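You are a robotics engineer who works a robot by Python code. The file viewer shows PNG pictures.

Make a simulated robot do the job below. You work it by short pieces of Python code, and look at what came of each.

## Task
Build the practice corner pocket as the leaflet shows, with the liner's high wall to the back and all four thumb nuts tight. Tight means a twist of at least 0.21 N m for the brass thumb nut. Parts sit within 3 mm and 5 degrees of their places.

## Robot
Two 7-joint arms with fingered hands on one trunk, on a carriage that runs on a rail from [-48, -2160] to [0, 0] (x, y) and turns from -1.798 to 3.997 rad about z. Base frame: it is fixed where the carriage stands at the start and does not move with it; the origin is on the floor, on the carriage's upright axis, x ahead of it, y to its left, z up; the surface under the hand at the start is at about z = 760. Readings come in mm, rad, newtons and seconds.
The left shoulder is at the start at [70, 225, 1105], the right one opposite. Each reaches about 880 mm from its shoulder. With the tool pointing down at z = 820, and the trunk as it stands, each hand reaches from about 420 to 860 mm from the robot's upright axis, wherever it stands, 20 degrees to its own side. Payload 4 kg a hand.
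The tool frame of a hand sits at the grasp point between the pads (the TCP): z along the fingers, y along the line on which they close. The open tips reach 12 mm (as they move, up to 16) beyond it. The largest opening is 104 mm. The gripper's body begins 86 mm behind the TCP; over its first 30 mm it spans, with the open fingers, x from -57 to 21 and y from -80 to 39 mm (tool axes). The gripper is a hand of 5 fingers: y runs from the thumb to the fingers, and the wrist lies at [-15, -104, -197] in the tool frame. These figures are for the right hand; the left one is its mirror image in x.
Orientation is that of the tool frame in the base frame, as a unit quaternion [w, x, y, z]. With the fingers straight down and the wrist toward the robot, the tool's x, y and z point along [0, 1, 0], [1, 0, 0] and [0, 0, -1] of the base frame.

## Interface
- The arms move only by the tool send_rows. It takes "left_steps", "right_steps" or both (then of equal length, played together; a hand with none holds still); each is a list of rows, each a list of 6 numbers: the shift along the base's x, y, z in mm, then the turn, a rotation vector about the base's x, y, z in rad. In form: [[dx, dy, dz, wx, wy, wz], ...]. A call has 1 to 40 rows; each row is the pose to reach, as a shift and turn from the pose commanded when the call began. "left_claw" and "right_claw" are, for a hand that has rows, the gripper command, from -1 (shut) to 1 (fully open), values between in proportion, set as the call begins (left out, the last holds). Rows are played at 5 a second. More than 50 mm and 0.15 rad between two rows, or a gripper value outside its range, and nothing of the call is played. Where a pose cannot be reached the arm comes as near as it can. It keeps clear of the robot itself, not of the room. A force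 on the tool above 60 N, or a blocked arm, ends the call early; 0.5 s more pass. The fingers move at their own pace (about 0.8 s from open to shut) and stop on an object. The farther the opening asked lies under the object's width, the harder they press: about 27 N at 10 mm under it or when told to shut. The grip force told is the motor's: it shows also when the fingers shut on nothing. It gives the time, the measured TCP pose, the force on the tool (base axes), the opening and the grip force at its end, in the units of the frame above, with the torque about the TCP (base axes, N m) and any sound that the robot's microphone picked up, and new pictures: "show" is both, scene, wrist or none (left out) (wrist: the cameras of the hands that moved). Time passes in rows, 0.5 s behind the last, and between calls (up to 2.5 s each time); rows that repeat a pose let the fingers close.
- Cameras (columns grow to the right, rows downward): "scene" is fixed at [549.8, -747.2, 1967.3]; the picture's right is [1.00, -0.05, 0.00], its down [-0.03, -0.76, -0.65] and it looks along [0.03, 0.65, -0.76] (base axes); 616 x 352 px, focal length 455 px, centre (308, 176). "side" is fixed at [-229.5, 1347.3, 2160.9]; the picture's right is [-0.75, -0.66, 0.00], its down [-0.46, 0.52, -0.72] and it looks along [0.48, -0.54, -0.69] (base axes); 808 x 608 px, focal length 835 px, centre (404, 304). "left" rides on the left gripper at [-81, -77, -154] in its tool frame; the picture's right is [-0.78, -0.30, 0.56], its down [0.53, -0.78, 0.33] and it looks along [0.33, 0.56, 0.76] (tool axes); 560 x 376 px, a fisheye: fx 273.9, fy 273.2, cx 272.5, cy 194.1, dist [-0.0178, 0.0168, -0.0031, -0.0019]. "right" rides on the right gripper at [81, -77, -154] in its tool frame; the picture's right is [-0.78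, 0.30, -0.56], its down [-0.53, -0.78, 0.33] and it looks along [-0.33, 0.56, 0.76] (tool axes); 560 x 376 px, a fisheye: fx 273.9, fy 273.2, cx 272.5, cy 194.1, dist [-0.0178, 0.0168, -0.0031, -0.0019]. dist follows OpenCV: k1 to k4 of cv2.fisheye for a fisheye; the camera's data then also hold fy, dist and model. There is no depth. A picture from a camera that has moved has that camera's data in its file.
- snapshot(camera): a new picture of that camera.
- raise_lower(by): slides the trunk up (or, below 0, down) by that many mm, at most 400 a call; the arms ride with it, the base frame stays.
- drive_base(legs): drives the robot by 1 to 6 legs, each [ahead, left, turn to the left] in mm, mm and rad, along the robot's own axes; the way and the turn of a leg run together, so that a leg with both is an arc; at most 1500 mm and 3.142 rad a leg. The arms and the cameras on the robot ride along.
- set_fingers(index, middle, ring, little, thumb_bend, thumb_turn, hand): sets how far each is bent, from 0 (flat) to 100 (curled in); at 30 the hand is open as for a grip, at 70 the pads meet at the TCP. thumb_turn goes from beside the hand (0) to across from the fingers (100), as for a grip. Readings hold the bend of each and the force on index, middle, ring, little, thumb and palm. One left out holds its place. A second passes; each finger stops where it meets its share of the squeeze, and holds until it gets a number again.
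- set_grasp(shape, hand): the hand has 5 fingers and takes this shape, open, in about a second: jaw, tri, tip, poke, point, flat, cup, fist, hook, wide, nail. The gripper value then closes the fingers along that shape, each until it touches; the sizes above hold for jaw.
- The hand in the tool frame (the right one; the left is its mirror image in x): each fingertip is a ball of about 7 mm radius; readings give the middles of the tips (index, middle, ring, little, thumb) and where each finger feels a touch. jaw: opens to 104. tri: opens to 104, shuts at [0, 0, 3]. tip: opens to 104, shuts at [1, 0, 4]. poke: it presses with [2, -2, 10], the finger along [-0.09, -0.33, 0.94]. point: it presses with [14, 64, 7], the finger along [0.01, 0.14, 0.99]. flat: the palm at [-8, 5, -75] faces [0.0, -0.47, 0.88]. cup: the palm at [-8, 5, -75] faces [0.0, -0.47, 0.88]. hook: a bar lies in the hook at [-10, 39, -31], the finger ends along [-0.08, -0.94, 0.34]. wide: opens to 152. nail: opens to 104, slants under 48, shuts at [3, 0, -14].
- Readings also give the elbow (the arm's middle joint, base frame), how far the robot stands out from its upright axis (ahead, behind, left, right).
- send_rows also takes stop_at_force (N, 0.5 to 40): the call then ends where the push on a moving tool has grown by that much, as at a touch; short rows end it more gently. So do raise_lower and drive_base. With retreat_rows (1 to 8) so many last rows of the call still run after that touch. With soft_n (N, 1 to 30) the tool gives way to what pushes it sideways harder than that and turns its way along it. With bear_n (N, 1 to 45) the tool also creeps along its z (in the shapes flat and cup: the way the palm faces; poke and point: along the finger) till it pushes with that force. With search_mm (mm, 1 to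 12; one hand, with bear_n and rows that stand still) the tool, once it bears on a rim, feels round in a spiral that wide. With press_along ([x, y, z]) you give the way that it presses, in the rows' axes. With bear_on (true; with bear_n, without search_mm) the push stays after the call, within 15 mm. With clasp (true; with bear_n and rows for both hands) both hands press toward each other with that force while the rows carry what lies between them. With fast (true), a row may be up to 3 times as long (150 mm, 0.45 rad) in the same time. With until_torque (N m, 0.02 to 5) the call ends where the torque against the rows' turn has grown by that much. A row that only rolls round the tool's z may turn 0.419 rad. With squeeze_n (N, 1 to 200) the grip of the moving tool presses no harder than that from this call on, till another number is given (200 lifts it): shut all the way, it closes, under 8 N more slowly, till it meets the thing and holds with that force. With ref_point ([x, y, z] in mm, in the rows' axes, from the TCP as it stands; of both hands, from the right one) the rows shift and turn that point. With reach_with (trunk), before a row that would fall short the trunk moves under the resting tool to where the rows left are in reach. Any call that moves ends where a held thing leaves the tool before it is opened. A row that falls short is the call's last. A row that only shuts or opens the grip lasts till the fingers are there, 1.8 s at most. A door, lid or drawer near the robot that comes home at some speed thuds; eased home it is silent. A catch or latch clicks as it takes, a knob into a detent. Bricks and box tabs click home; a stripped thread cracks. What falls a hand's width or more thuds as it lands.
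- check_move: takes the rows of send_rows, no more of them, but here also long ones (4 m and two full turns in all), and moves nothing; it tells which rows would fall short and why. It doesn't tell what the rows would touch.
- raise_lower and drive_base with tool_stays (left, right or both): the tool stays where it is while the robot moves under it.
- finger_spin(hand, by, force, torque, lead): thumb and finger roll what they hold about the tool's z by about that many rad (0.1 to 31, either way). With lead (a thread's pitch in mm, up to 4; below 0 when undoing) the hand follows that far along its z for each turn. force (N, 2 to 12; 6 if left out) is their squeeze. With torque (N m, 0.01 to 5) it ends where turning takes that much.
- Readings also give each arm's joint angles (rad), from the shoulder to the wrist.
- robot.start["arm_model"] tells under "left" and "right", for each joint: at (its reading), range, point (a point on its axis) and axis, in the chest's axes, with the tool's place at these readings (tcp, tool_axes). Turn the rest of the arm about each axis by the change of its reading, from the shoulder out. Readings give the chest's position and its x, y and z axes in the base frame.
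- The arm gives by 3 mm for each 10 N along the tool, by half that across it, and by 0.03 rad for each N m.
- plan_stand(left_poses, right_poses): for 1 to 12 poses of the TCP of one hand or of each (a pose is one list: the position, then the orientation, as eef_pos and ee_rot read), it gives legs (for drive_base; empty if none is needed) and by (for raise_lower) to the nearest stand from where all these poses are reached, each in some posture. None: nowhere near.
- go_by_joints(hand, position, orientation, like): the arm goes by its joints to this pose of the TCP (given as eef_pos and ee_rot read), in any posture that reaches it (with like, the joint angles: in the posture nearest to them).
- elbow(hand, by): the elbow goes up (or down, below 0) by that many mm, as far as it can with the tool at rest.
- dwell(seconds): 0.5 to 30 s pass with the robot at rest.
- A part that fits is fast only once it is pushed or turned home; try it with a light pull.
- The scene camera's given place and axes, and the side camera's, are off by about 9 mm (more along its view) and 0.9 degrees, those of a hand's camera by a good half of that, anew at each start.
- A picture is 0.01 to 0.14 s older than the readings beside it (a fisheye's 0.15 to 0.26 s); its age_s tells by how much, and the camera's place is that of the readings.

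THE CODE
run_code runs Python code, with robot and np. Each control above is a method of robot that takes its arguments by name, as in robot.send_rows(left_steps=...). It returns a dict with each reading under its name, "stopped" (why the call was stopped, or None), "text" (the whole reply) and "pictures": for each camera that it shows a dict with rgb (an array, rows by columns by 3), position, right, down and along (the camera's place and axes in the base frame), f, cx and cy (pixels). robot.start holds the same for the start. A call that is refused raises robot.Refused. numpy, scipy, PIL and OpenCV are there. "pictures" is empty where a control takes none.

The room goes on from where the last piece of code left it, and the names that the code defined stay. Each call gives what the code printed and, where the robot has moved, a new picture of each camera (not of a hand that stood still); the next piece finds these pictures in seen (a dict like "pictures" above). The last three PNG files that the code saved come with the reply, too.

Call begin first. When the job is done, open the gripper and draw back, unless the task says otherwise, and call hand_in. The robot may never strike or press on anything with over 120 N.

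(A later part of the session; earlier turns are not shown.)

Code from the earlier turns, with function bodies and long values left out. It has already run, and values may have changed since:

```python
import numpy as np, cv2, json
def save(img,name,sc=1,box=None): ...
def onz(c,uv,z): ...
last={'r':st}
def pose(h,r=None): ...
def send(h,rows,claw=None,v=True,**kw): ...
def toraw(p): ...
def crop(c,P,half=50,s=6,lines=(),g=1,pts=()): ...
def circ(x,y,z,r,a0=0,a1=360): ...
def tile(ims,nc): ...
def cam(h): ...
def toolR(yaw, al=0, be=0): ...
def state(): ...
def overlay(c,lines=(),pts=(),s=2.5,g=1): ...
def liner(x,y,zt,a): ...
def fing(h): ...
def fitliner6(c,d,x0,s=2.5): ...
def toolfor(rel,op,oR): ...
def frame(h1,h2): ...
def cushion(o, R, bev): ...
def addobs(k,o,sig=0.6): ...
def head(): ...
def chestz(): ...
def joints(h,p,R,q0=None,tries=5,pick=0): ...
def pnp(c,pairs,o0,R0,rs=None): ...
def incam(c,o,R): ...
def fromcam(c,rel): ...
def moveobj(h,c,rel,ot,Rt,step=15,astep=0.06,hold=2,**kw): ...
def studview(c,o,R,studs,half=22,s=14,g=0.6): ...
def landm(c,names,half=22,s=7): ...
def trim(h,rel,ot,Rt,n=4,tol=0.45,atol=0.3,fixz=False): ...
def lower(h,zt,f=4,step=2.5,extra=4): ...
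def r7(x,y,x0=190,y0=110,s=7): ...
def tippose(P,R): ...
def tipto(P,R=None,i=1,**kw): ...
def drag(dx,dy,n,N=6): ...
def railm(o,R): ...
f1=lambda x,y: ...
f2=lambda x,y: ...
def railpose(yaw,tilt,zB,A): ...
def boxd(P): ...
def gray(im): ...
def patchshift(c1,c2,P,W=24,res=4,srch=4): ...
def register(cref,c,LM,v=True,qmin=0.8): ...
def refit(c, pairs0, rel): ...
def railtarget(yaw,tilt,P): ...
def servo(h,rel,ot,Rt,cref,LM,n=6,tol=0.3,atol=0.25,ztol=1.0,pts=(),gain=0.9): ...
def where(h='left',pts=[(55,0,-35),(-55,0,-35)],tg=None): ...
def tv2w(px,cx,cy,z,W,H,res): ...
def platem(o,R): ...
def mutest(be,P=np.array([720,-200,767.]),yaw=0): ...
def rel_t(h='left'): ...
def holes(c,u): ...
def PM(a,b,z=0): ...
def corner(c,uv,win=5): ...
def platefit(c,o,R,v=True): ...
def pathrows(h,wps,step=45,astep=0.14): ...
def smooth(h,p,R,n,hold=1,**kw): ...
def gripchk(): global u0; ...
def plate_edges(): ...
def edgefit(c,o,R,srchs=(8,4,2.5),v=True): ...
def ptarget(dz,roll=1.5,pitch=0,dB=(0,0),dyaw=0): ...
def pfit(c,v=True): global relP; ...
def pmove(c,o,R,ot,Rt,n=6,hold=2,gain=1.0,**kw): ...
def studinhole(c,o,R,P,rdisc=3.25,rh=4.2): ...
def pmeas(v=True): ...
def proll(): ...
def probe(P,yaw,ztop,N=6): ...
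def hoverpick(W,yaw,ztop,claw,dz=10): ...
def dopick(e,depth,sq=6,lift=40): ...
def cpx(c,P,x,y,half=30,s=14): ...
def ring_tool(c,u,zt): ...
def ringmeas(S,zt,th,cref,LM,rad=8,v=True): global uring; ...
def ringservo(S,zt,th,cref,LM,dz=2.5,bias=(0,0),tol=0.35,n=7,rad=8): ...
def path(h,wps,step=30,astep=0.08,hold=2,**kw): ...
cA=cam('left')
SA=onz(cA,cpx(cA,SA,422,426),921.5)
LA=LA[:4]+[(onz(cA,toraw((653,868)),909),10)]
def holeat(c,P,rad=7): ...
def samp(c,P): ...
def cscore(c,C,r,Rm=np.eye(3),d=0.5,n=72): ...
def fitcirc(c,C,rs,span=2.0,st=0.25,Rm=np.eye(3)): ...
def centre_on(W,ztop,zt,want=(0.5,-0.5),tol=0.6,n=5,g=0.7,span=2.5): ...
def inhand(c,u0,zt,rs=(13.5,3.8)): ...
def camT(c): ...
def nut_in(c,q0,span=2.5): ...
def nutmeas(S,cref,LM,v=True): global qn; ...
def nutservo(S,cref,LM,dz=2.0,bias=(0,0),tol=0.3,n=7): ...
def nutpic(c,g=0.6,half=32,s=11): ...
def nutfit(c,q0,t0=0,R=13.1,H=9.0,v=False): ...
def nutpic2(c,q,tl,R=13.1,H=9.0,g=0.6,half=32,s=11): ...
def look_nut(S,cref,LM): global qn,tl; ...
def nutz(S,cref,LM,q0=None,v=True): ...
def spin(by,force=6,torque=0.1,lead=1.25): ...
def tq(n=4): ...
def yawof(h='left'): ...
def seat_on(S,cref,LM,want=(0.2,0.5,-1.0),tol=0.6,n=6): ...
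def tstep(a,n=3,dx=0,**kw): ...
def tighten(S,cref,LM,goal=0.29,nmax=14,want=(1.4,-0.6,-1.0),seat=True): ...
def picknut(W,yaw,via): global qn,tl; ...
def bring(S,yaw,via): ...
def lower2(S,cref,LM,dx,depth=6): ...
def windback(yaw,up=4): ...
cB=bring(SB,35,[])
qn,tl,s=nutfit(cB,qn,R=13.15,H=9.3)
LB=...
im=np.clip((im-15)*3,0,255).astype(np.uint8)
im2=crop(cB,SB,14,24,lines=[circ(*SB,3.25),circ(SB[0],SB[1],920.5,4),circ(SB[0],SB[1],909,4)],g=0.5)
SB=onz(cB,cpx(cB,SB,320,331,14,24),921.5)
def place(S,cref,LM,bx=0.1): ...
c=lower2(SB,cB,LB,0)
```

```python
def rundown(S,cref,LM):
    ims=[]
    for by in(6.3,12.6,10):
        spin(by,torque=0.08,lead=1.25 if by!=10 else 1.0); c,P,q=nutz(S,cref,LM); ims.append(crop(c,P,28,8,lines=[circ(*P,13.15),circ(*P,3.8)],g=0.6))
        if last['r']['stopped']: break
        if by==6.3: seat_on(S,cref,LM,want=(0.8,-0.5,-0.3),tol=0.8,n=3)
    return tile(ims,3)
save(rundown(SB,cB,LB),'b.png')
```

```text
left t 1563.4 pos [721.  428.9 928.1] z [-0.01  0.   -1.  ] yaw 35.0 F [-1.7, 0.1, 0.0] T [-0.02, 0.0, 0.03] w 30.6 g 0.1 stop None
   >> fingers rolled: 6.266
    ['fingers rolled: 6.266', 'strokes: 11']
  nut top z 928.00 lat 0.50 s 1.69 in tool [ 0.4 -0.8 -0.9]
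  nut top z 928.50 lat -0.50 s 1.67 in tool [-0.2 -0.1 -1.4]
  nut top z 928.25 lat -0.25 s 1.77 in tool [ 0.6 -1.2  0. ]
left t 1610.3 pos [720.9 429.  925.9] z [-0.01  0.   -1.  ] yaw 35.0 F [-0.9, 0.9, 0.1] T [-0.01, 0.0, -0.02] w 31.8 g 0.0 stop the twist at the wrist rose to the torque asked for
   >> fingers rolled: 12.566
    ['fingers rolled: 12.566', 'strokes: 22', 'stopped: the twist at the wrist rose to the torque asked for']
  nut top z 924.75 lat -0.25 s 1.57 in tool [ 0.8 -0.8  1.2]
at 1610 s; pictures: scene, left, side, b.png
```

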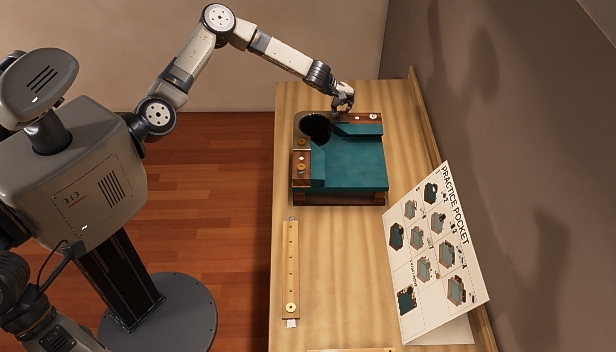

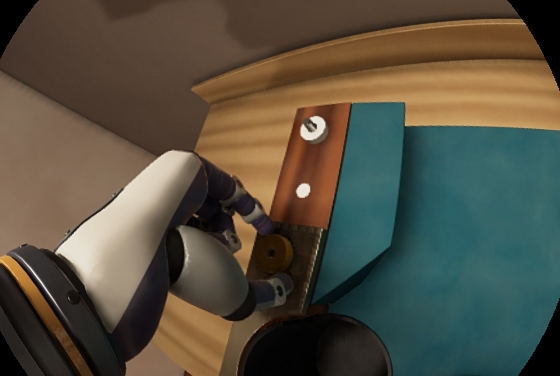

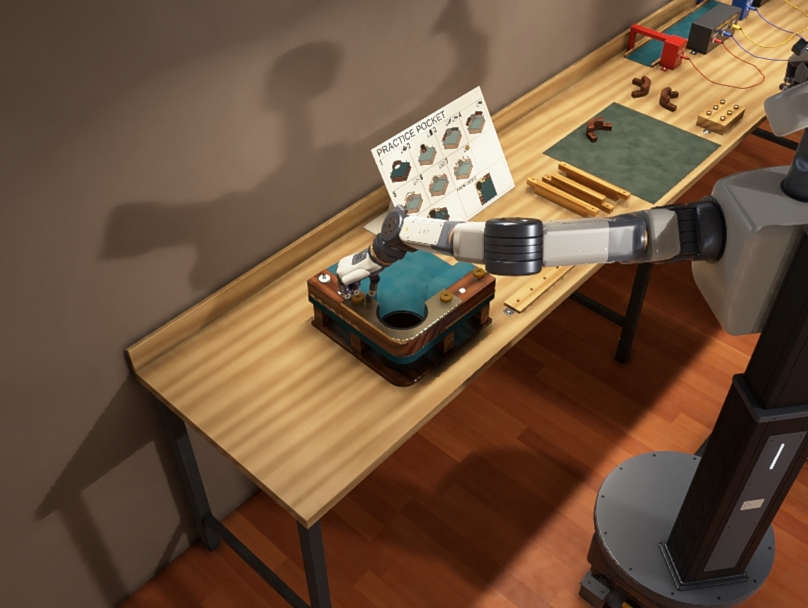

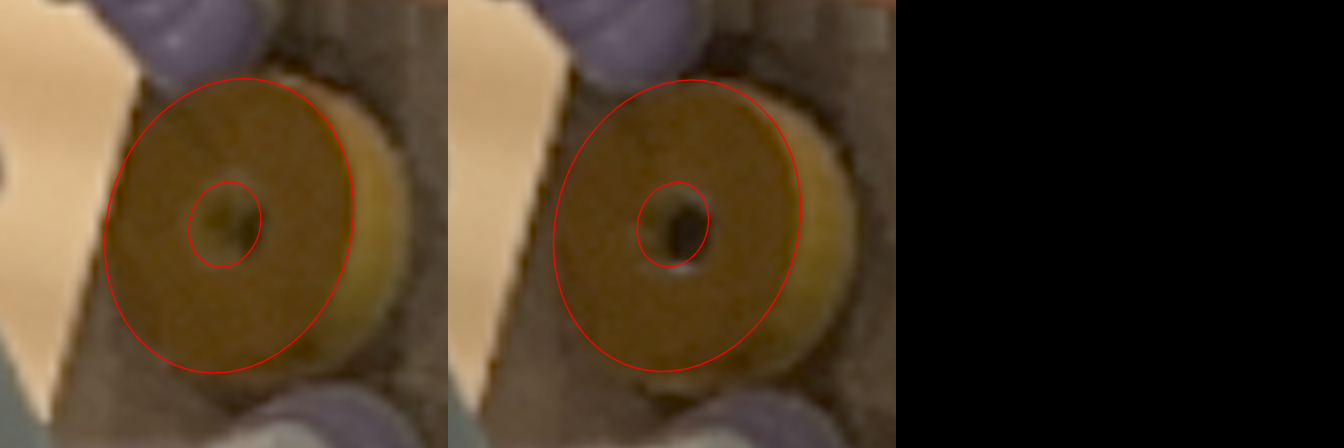

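```python
windback(48,up=2)
im=tighten(SB,cB,LB,want=(1.3,-0.5,-1.0),nmax=14); save(im,'b.png')
```

```text
left t 1613.3 pos [721.9 429.5 928.8] z [ 0.  0. -1.] yaw 48.3 F [-0.2, 0.0, 0.7] T [-0.01, 0.01, -0.01] w 35.0 g 0.0 stop None
  nut top z 925.75 lat 0.25 s 1.63 in tool [ 1.2 -0.7  3.4]
  nut top z 925.25 lat 0.00 s 1.60 in tool [ 1.2 -0.4 -1.1]
   touch-tip [[1.4, -4.4, -0.3], None, None, None, [0.3, 6.7, 0.6]] ff [10.1, 0.0, 0.1, 0.1, 9.3, 0.1] tips [[-0.8, 16.5, 4.4], [8.3, -2.7, -57.7], [-0.1, -19.6, 3.0]]
yaw 48.3 Ftool [ 1.2 -0.6  0.2] Tz -0.003 (first -0.02 sd 0.005) ff [25.6, 0.0, 26.4] tips [[-0.8, 16.6, 3.9], [0.1, -17.2, 3.1]] 
yaw 46.1 Ftool [ 1.1 -0.  -0.3] Tz 0.023 (first -0.01 sd 0.010) ff [26.0, 0.0, 26.6] tips [[0.3, 17.9, 4.4], [-0.3, -17.5, 2.8]] 
yaw 43.6 Ftool [ 1.1 -1.   0.1] Tz 0.023 (first 0.00 sd 0.035) ff [26.1, 0.0, 26.2] tips [[0.3, 17.9, 4.4], [-1.9, -17.2, 2.7]] 
yaw 41.6 Ftool [ 0.3 -0.6  0.1] Tz 0.067 (first 0.06 sd 0.000) ff [26.0, 0.0, 26.3] tips [[0.3, 17.9, 4.4], [-1.9, -17.2, 2.7]] 
yaw 38.9 Ftool [-0.4 -0.6 -0.5] Tz 0.067 (first 0.07 sd 0.025) ff [26.7, 0.0, 27.0] tips [[0.3, 17.9, 4.4], [-1.1, -16.7, 3.1]] 
yaw 37.0 Ftool [-0.  -0.   0.3] Tz 0.087 (first 0.12 sd 0.000) ff [26.6, 0.0, 27.1] tips [[0.3, 17.9, 4.4], [-1.1, -16.7, 3.1]] 
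yaw 34.7 Ftool [ 0.2 -1.3  0.6] Tz 0.087 (first 0.09 sd 0.015) ff [25.9, 0.0, 27.1] tips [[0.3, 17.9, 4.4], [-1.1, -16.7, 3.1]] 
yaw 32.3 Ftool [ 0.7 -1.9  0.7] Tz 0.077 (first 0.06 sd 0.005) ff [25.6, 0.0, 27.1] tips [[-0.8, 17.3, 4.2], [-1.1, -16.7, 3.1]] 
yaw 30.2 Ftool [-0.4 -1.8  1. ] Tz 0.087 (first 0.08 sd 0.000) ff [25.2, 0.0, 27.1] tips [[-0.8, 17.3, 4.2], [-1.1, -16.7, 3.1]] 
yaw 27.7 Ftool [-0.2 -1.9  0.4] Tz 0.083 (first 0.10 sd 0.005) ff [25.2, 0.0, 27.1] tips [[-0.9, 15.6, 4.5], [-1.1, -16.7, 3.1]] 
yaw 25.4 Ftool [-0.3 -2.3  0.9] Tz 0.050 (first 0.06 sd 0.005) ff [24.9, 0.0, 26.8] tips [[-0.9, 15.6, 4.5], [-1.1, -16.7, 3.1]] 
yaw 23.3 Ftool [-0.5 -1.5  0.1] Tz 0.093 (first 0.09 sd 0.005) ff [25.2, 0.0, 26.7] tips [[0.1, 16.4, 2.9], [-1.3, -16.8, 2.7]] 
yaw 20.6 Ftool [-1.9 -2.5  0.1] Tz 0.073 (first 0.07 sd 0.005) ff [24.8, 0.1, 27.3] tips [[-0.6, 15.6, 3.9], [-1.1, -18.0, 3.2]] 
yaw 18.8 Ftool [-0.5 -1.7  0.1] Tz 0.097 (first 0.07 sd 0.010) ff [25.0, 0.2, 26.9] tips [[0.1, 16.2, 3.8], [-0.9, -16.2, 3.3]] 
yaw 16.3 Ftool [-0.9 -2.1  0.1] Tz 0.083 (first 0.10 sd 0.015) ff [25.0, 0.0, 27.0] tips [[-0.7, 16.0, 3.5], [-0.5, -16.9, 2.9]] 
left t 1644.6 pos [720.5 428.1 924.5] z [ 0. -0. -1.] yaw 16.0 F [0.1, -0.3, 0.4] T [-0.01, 0.01, 0.0] w 36.0 g 0.0 stop None
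  nut top z 924.50 lat -0.75 s 1.68 in tool [ 0.7 -0.1  0.1]
free (array([-0.18,  0.17,  0.05]), array([-0.01, -0.01,  0.  ]), np.float64(0.0082915619758885))
at 1647 s; pictures: scene, left, side, b.png
```

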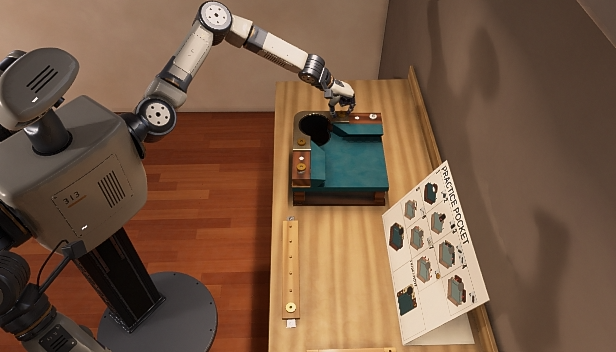

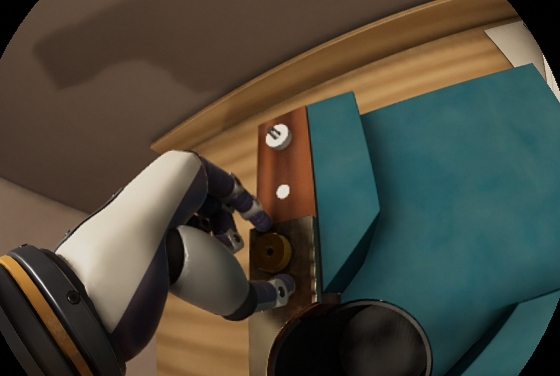

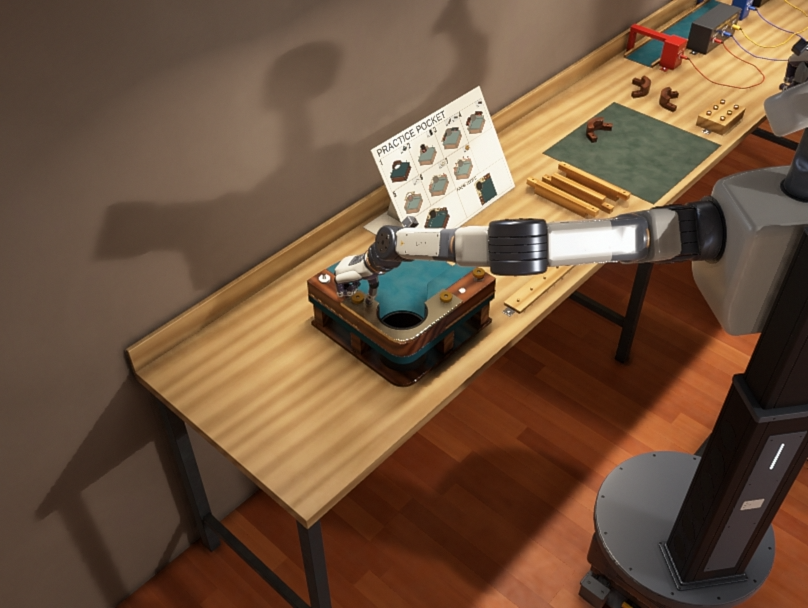

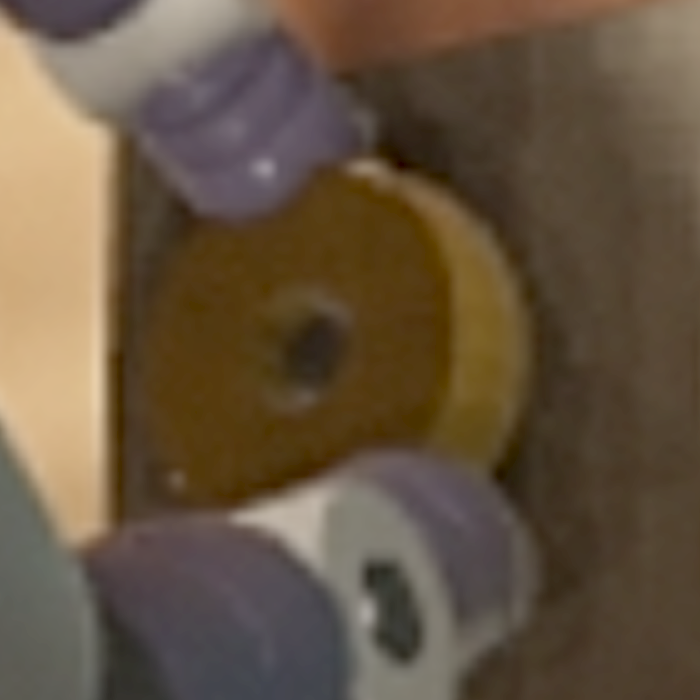

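```python
windback(35,up=1); seat_on(SB,cB,LB,want=(1.2,-0.5,-0.6),tol=0.6,n=4)
spin(6,torque=0.14,lead=0.8); c,P,q=nutz(SB,cB,LB); save(crop(c,P,32,11,lines=[circ(*P,13.15),circ(*P,3.8)],g=0.6),'b.png')
```

```text
left t 1649.9 pos [722.8 429.6 925.5] z [ 0. -0. -1.] yaw 35.0 F [-0.3, 0.1, -0.1] T [0.0, 0.01, -0.01] w 34.3 g 0.0 stop None
  nut top z 925.00 lat -0.25 s 1.60 in tool [ 0.2 -0.9  0.5]
  nut top z 925.00 lat 0.75 s 1.59 in tool [ 1.7 -1.1 -0.4]
  nut top z 925.00 lat -0.25 s 1.59 in tool [ 1.1 -0.3 -0.5]
left t 1728.8 pos [720.8 430.8 922.3] z [ 0.    0.01 -1.  ] yaw 98.8 F [0.3, -0.1, 2.5] T [-0.08, -0.04, -0.01] w 32.0 g 0.0 stop None
   >> fingers rolled: 6.004
    ['fingers rolled: 6.004', 'strokes: 10']
  nut top z 923.00 lat -0.75 s 1.54 in tool [-0.2 -2.1 -3. ]
at 1729 s; pictures: scene, left, side, b.png
```

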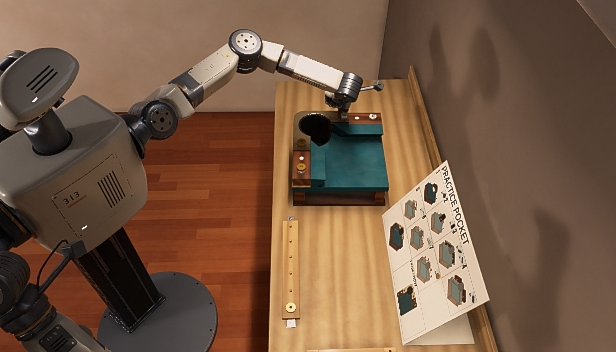

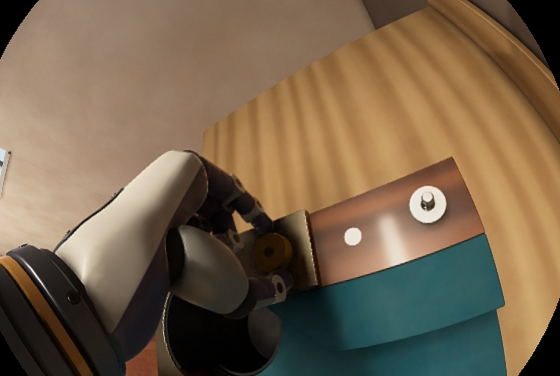

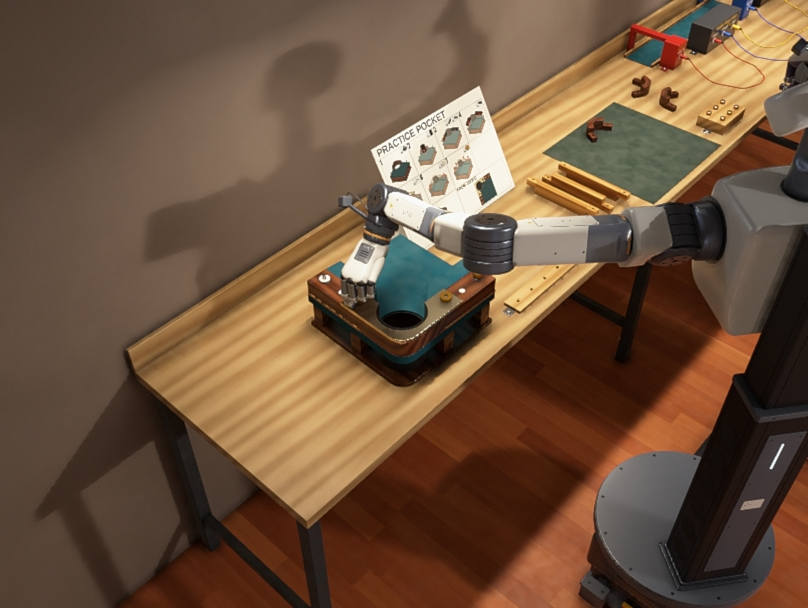

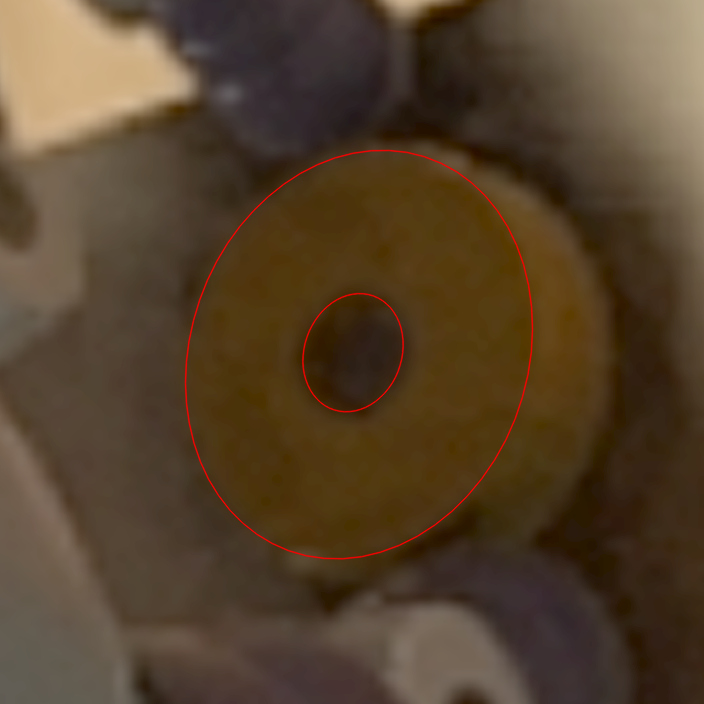

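```python
print(last['r']['text'][:700])
windback(48,up=4)
im=tighten(SB,cB,LB,want=(1.3,-0.5,-0.8),nmax=14); save(im,'b.png')
```

```text
time: 1728.8
left_eef_pos: [720.8, 430.8, 922.3]
left_ee_rot: [0.002, -0.077, 0.997, 0.006]
left_force: [0.3, -0.1, 2.5]
left_mean force: [-0.51, -0.88, 3.58]
left_ft_torque: [-0.08, -0.04, -0.01]
left_grip_width: 32.0
left_gripper_force: 0.0
left_shape: tip
left_bend: [58.0, 93.0, 95.0, 96.0, 58.0, 100.0]
left_finger forces: [0.0, 0.1, 0.0, 0.0, 0.0, 0.1]
left_fingertips: [[-1.0, 22.0, 3.9], [9.1, -3.8, -48.1], [25.0, -7.2, -55.2], [35.1, -8.3, -61.9], [-0.1, -22.7, 3.8]]
left_joint angles: [0.525, 1.656, -0.878, 1.223, 1.173, -1.573, 2.086]
left_elbow: [422.0, 385.9, 1208.3]
right_eef_pos: [220.3, -483.2, 1198.8]
right_ee_rot: [0.0, 0.906, 0.424, -0.002]
right_force: [0.6, 0.6, -0.1]
right
left t 1737.1 pos [720.6 431.4 925.9] z [-0. -0. -1.] yaw 47.8 F [-0.2, 0.1, 0.4] T [0.0, 0.03, 0.02] w 35.8 g 0.1 stop None
  nut top z 924.25 lat 0.50 s 1.58 in tool [-1.2 -1.7  1.9]
  nut top z 924.00 lat 0.50 s 1.65 in tool [ 1.1 -0.5  0.6]
  nut top z 924.00 lat 0.00 s 1.69 in tool [ 0.8 -0.6 -1.1]
  nut top z 924.00 lat 0.25 s 1.70 in tool [ 1.  -0.7 -1.1]
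   touch-tip [[-0.6, -4.0, -0.3], None, None, None, [0.7, 5.5, -0.8]] ff [8.5, 0.1, 0.0, 0.1, 8.4, 0.0] tips [[0.2, 17.0, 3.8], [7.4, -1.8, -55.3], [0.5, -19.4, 3.8]]
yaw 47.2 Ftool [-10.8   0.9   0. ] Tz -0.150 (first -0.13 sd 0.040) ff [27.5, 0.0, 21.8] tips [[-2.1, 14.2, 2.6], [0.5, -16.5, 1.8]] 
side force
left t 1746.2 pos [727.8 423.  923.3] z [ 0.01 -0.01 -1.  ] yaw 46.9 F [-0.2, -0.3, -0.2] T [-0.01, 0.0, 0.04] w 37.8 g 0.1 stop None
  nut top z 924.25 lat 0.00 s 1.51 in tool [ 9.4  0.2 -1.6]
free (array([-0.15,  0.05,  0.1 ]), array([-0.01, -0.02,  0.02]), np.float64(0.01414213562373095))
at 1748 s; pictures: scene, left, side, b.png
```

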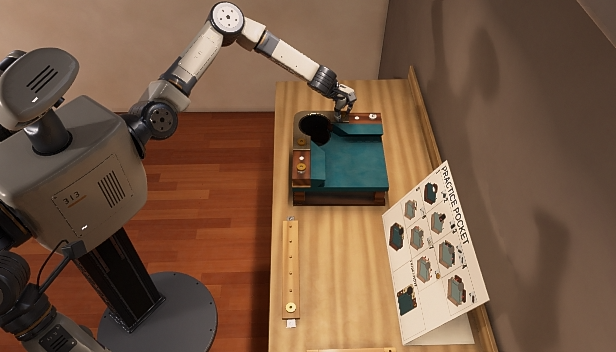

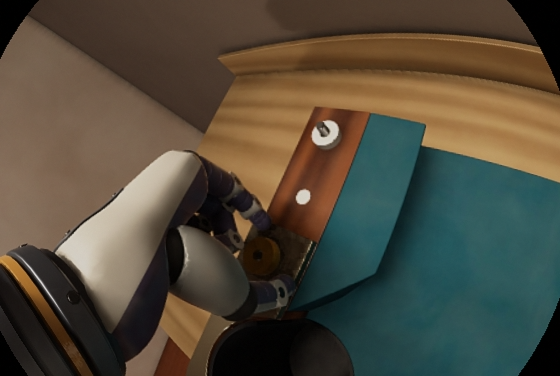

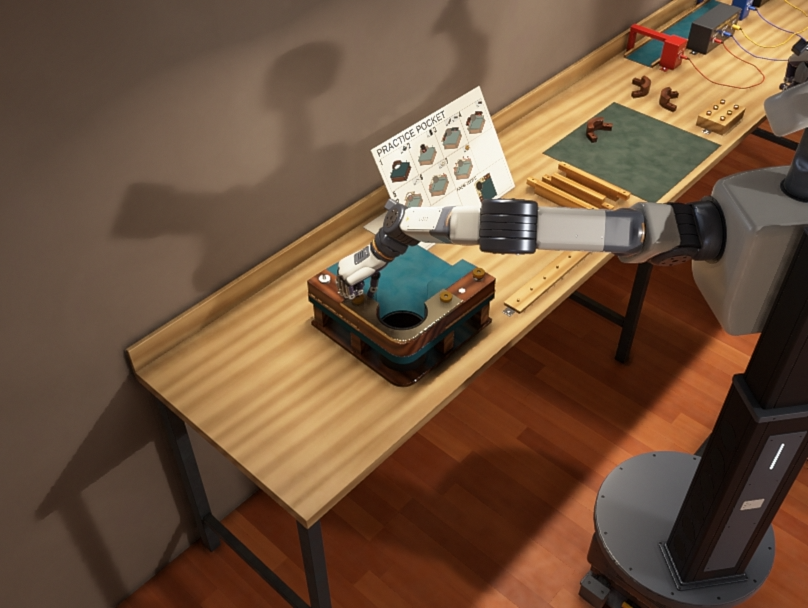

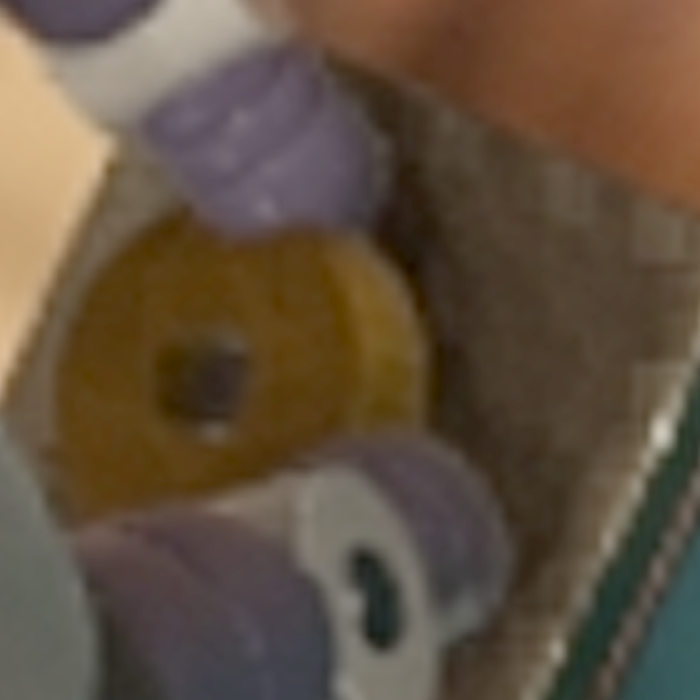

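```python
def tighten(S,cref,LM,goal=0.29,nmax=14,want=(1.2,-0.6,-1.0),seat=True,st=0.04):
    if seat: c,P,q=seat_on(S,cref,LM,want=want,tol=0.5)
    send('left',[[0,0,0,0,0,0]]*5,claw=-1,squeeze_n=10,v=False); rel_t()
    for sq in(16,21,200):
        F,T=tstep(0,claw=-1,squeeze_n=sq,n=1)
        if abs(F[0])>5: break
    Tm=T
    for k in range(nmax):
        if abs(F[0])>5.5: print('side force'); break
        F,T=tstep(st if T<0.15 else 0.03,n=1 if T<0.2 else 4)
        if T>goal or T<Tm-0.08: break
        Tm=max(T,Tm)
    c=cam('left'); im=crop(camT(c),np.array([0.3,0.1,5.5]),35,10,g=0.6)
    send('left',[[0,0,0,0,0,0]]*4,claw=-0.3); c,P,q=nutz(S,cref,LM); print('free',tq(3))
    return im
state()
im=tighten(SB,cB,LB,want=(0.8,-0.5,-0.8),nmax=14); save(im,'b.png')
```

```text
base [-2.1, 0.7, -0.703] deg -40.3 chest [-0.7, -0.2, 1189.5] stop None
   left [727.7, 423.0, 923.4] q [0.524, 1.937, -1.175, 1.518, 1.201, -0.812, 1.555] elb [372.7, 400.7, 1284.6]
   right [221.3, -483.4, 1201.0] q [2.33, 1.03, -1.765, 2.077, -1.566, 1.461, -2.108] elb [-163.0, -523.3, 1319.9]
  nut top z 924.75 lat -0.25 s 1.60 in tool [ 9.5  0.7 -2.1]
  nut top z 923.75 lat 0.50 s 1.58 in tool [-6.3 -1.8  0.1]
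  nut top z 923.75 lat 0.00 s 1.65 in tool [ 0.1 -0.5 -0.8]
  nut top z 923.75 lat 0.25 s 1.66 in tool [ 1.2 -1.5 -1. ]
  nut top z 924.50 lat -0.25 s 1.58 in tool [ 0.1  0.4 -0.8]
  nut top z 924.25 lat 0.25 s 1.60 in tool [ 1.1 -0.8  0.5]
   touch-tip [[-1.6, -3.6, -0.2], None, None, None, [0.9, 5.5, 0.1]] ff [8.9, 0.0, 0.0, 0.1, 8.5, 0.0] tips [[0.2, 16.4, 4.1], [7.7, -2.2, -56.4], [-0.9, -20.0, 3.1]]
yaw 48.1 Ftool [ 0.5  0.6 -0.5] Tz 0.040 (first 0.06 sd 0.000) ff [14.7, 0.0, 14.1] tips [[-0.3, 16.2, 3.7], [-0.9, -20.0, 3.1]] 
yaw 48.2 Ftool [ 2.4 -0.6  0.2] Tz 0.105 (first 0.07 sd 0.000) ff [20.4, 0.0, 19.7] tips [[-2.8, 16.4, 3.7], [-2.6, -19.1, 2.7]] 
yaw 47.9 Ftool [ 1.   0.3 -0.3] Tz 0.100 (first 0.10 sd 0.000) ff [25.9, 0.0, 25.0] tips [[0.0, 16.6, 4.2], [-0.6, -17.9, 2.5]] 
yaw 45.7 Ftool [ 2.2  1.9 -0.6] Tz 0.125 (first 0.14 sd 0.000) ff [27.7, 0.0, 25.8] tips [[0.0, 16.6, 4.2], [-1.9, -18.1, 2.3]] 
yaw 43.6 Ftool [ 1.1  2.2 -1.8] Tz 0.170 (first 0.15 sd 0.000) ff [28.6, 0.1, 26.4] tips [[0.0, 16.6, 4.2], [-1.9, -18.1, 2.3]] 
yaw 42.0 Ftool [ 0.9  1.4 -0.5] Tz 0.240 (first 0.23 sd 0.000) ff [28.5, 0.1, 27.6] tips [[0.0, 16.6, 4.2], [-1.9, -18.1, 2.3]] 
yaw 40.3 Ftool [ 0.3  0.8 -2. ] Tz 0.320 (first 0.32 sd 0.010) ff [29.6, 0.0, 28.8] tips [[0.0, 16.6, 4.2], [-1.9, -18.1, 2.3]] 
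left t 1766.8 pos [721.2 428.7 923.8] z [ 0.  0. -1.] yaw 39.8 F [-0.6, -0.6, -0.2] T [-0.01, -0.03, 0.03] w 36.3 g 0.1 stop None
  nut top z 924.25 lat 0.00 s 1.61 in tool [ 0.7 -0.4 -1.2]
free (array([-0.2 ,  0.4 ,  0.47]), array([-0.02, -0.  , -0.01]), np.float64(0.016996731711975948))
at 1768 s; pictures: scene, left, side, b.png
```

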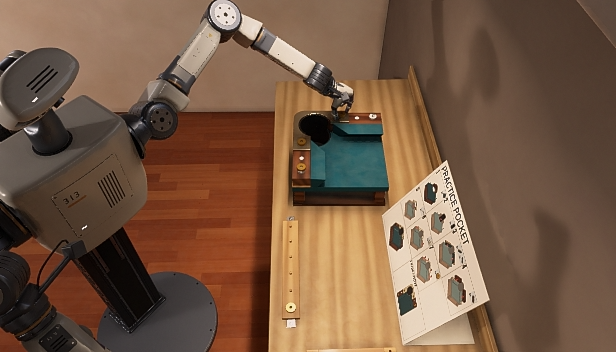

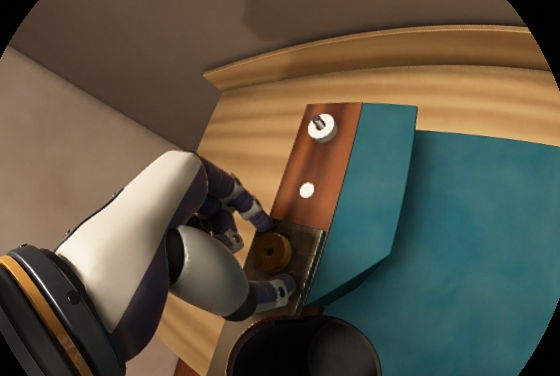

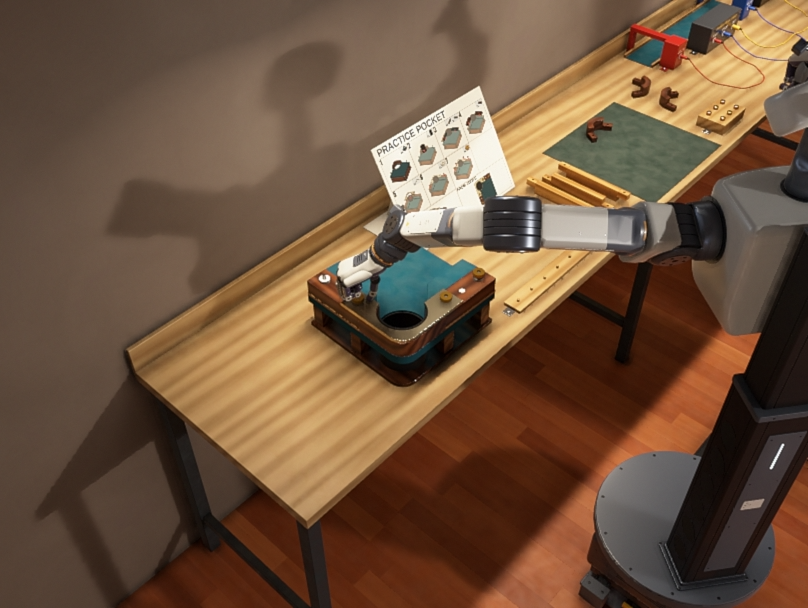

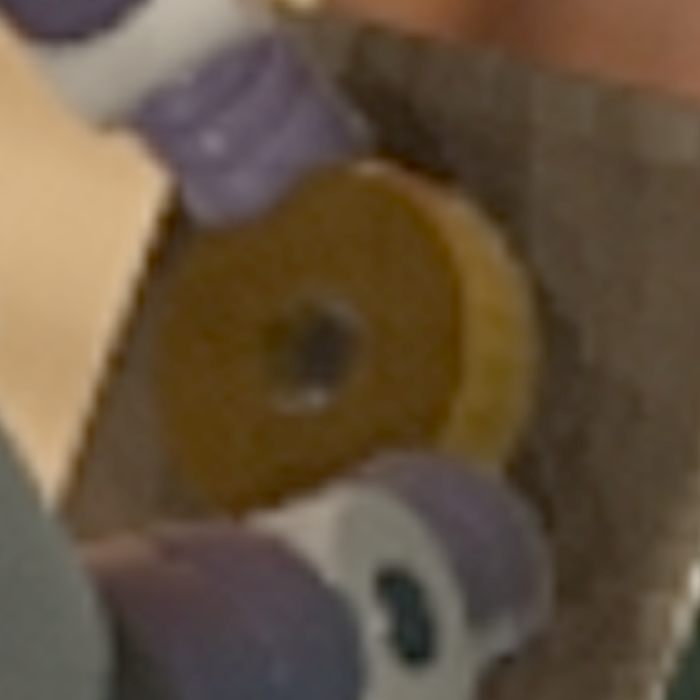

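```python
c=picknut([527.5,-201],-42,[([650,250,975],toolR(15)),([590,60,975],toolR(-8))]); save(nutpic2(c,qn,tl),'b.png')
```

```text
left t 1776.3 pos [ 529.3 -200.3  806.5] z [ 0.  0. -1.] yaw -42.4 F [0.3, -0.3, 0.0] T [0.0, 0.02, 0.01] w 39.5 g 0.0 stop None
  in tool [-2.8 -0.7 20.5] s 3.15 W [ 528.2 -203.3  786. ]
  in tool [ 0.2 -1.  11.4] s 2.94 W [ 528.1 -204.   786. ]
  in tool [ 1.3  0.5 -0.6] s 3.17 W [ 528.3 -202.9  786. ]
  in tool [ 0.2 -0.9 -0.4] s 3.31 W [ 527.4 -203.1  786. ]
  in tool [ 0.3 -0.7 -0.4] s 3.18 W [ 527.4 -203.2  786. ]
left t 1783.9 pos [ 525.3 -203.1  786.3] z [ 0.  0. -1.] yaw -42.4 F [2.3, -0.1, 0.0] T [-0.01, 0.0, 0.03] w 23.0 g 6.2 stop None
   touch-tip [[-1.0, -4.1, 0.6], None, None, None, [2.4, 4.9, -0.2]] ff [7.1, 0.0, 0.0, 0.0, 4.4, 0.0] tips [[0.4, 17.4, 3.7], [8.9, -2.9, -58.9], [-0.3, -19.8, 2.6]]
left t 1786.6 pos [ 526.  -203.9  825.3] z [ 0.  0. -1.] yaw -42.4 F [-0.5, -0.2, 0.0] T [0.01, -0.01, 0.01] w 20.4 g 6.0 stop None
   touch-tip [[-1.2, -4.1, -0.4], None, None, None, [1.8, 5.1, -0.6]] ff [5.0, 0.0, 0.1, 0.0, 5.0, 0.1] tips [[-0.2, 15.9, 3.8], [8.9, -2.9, -58.9], [-0.8, -21.0, 2.9]]
held [ 0.19 -2.92 -0.5 ] -1.3216772336903055 1.9379756557287051
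at 1787 s; pictures: scene, left, side, b.png
```

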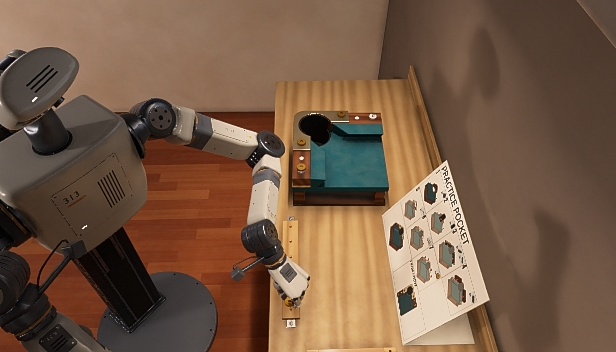

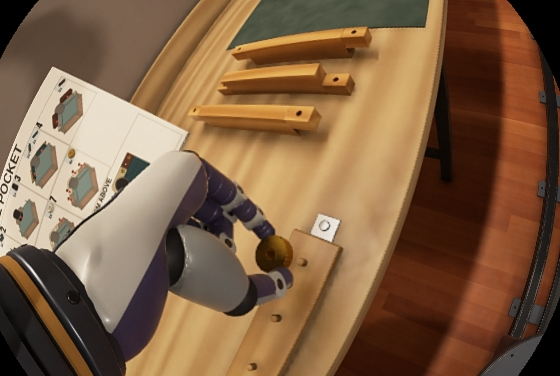

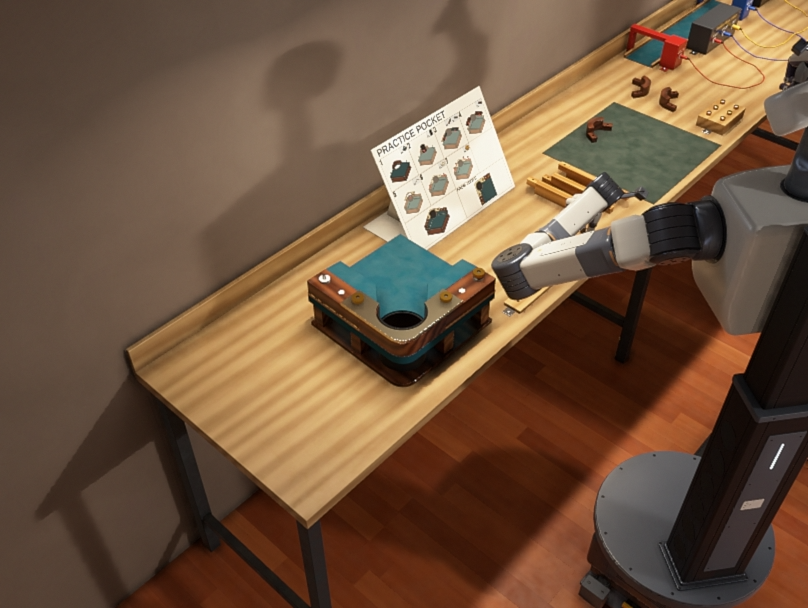

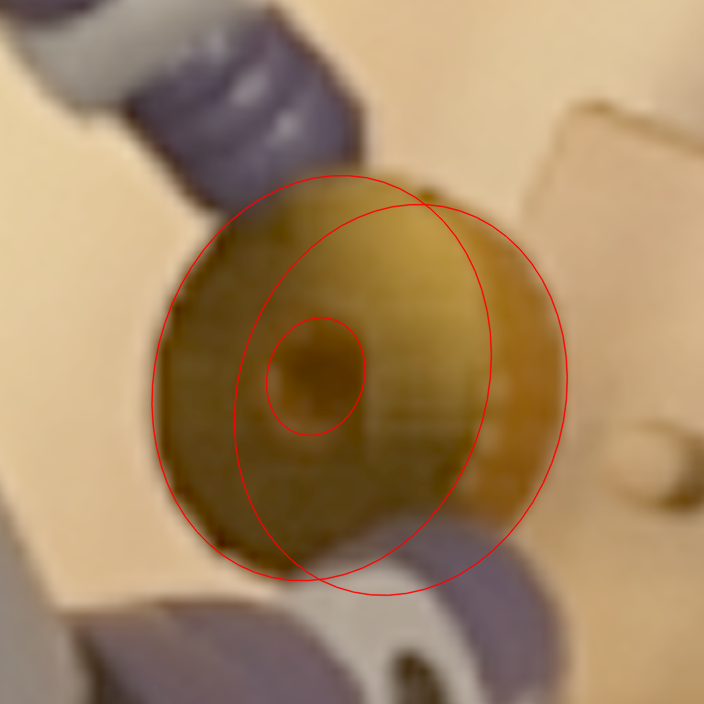

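```python
send('left',[[0,0,0,0,0,0]]*3,claw=-1,squeeze_n=7.5); rel_t()
cA2=bring(SA,27,[]); qn,tl,s=nutfit(cA2,qn,R=13.15,H=9.3); print(qn,tl,s)
cA2=register(cA,cA2,LA)
save(overlay(cA2,pts=[SA]+[p for p,_ in LA]),'a.png'); save(tile([crop(cA2,SA,25,14,lines=[circ(*SA,3.25),circ(SA[0],SA[1],910,12)],g=0.8),nutpic2(cA2,qn,tl)],2),'b.png')
```

```text
left t 1787.3 pos [ 526.  -204.   825.2] z [ 0.  0. -1.] yaw -42.4 F [0.0, 0.9, -0.5] T [0.0, 0.03, 0.01] w 19.8 g 7.4 stop None
   touch-tip [[-1.2, -4.4, 0.0], None, None, None, [1.8, 5.7, 0.8]] ff [7.1, 0.0, 0.0, 0.1, 7.1, 0.0] tips [[0.3, 16.0, 4.8], [8.9, -2.9, -58.9], [-0.8, -21.0, 2.9]]
left t 1797.7 pos [821.9 448.8 940.9] z [-0. -0. -1.] yaw 27.1 F [-0.4, 0.3, -0.2] T [-0.02, -0.01, -0.01] w 19.5 g 7.2 stop None
   touch-tip [[-1.3, -4.4, -0.9], None, None, None, [0.8, 5.6, -0.2]] ff [7.0, 0.0, 0.0, 0.0, 6.9, 0.0] tips [[0.3, 16.0, 4.8], [8.9, -2.9, -58.9], [-0.8, -21.0, 2.9]]
[-0.01 -2.39 -0.5 ] -2.0948861846005284 2.0908225309318516
   lm [858. 393. 902.] [0.39 0.48] 0.97
   lm [854. 346. 902.] [0.82 0.88] 0.99
   lm [775. 426. 902.] [-0.87  0.68] 0.99
   lm [862. 449. 902.] [0.06 0.85] 0.99
   lm [745. 458. 909.] [1.39 0.39] 0.71
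   reg [0.74 0.35 0.34] [-1.   -0.57 -1.65] rms px 0.45 4
at 1798 s; pictures: scene, left, side, a.png, b.png
```

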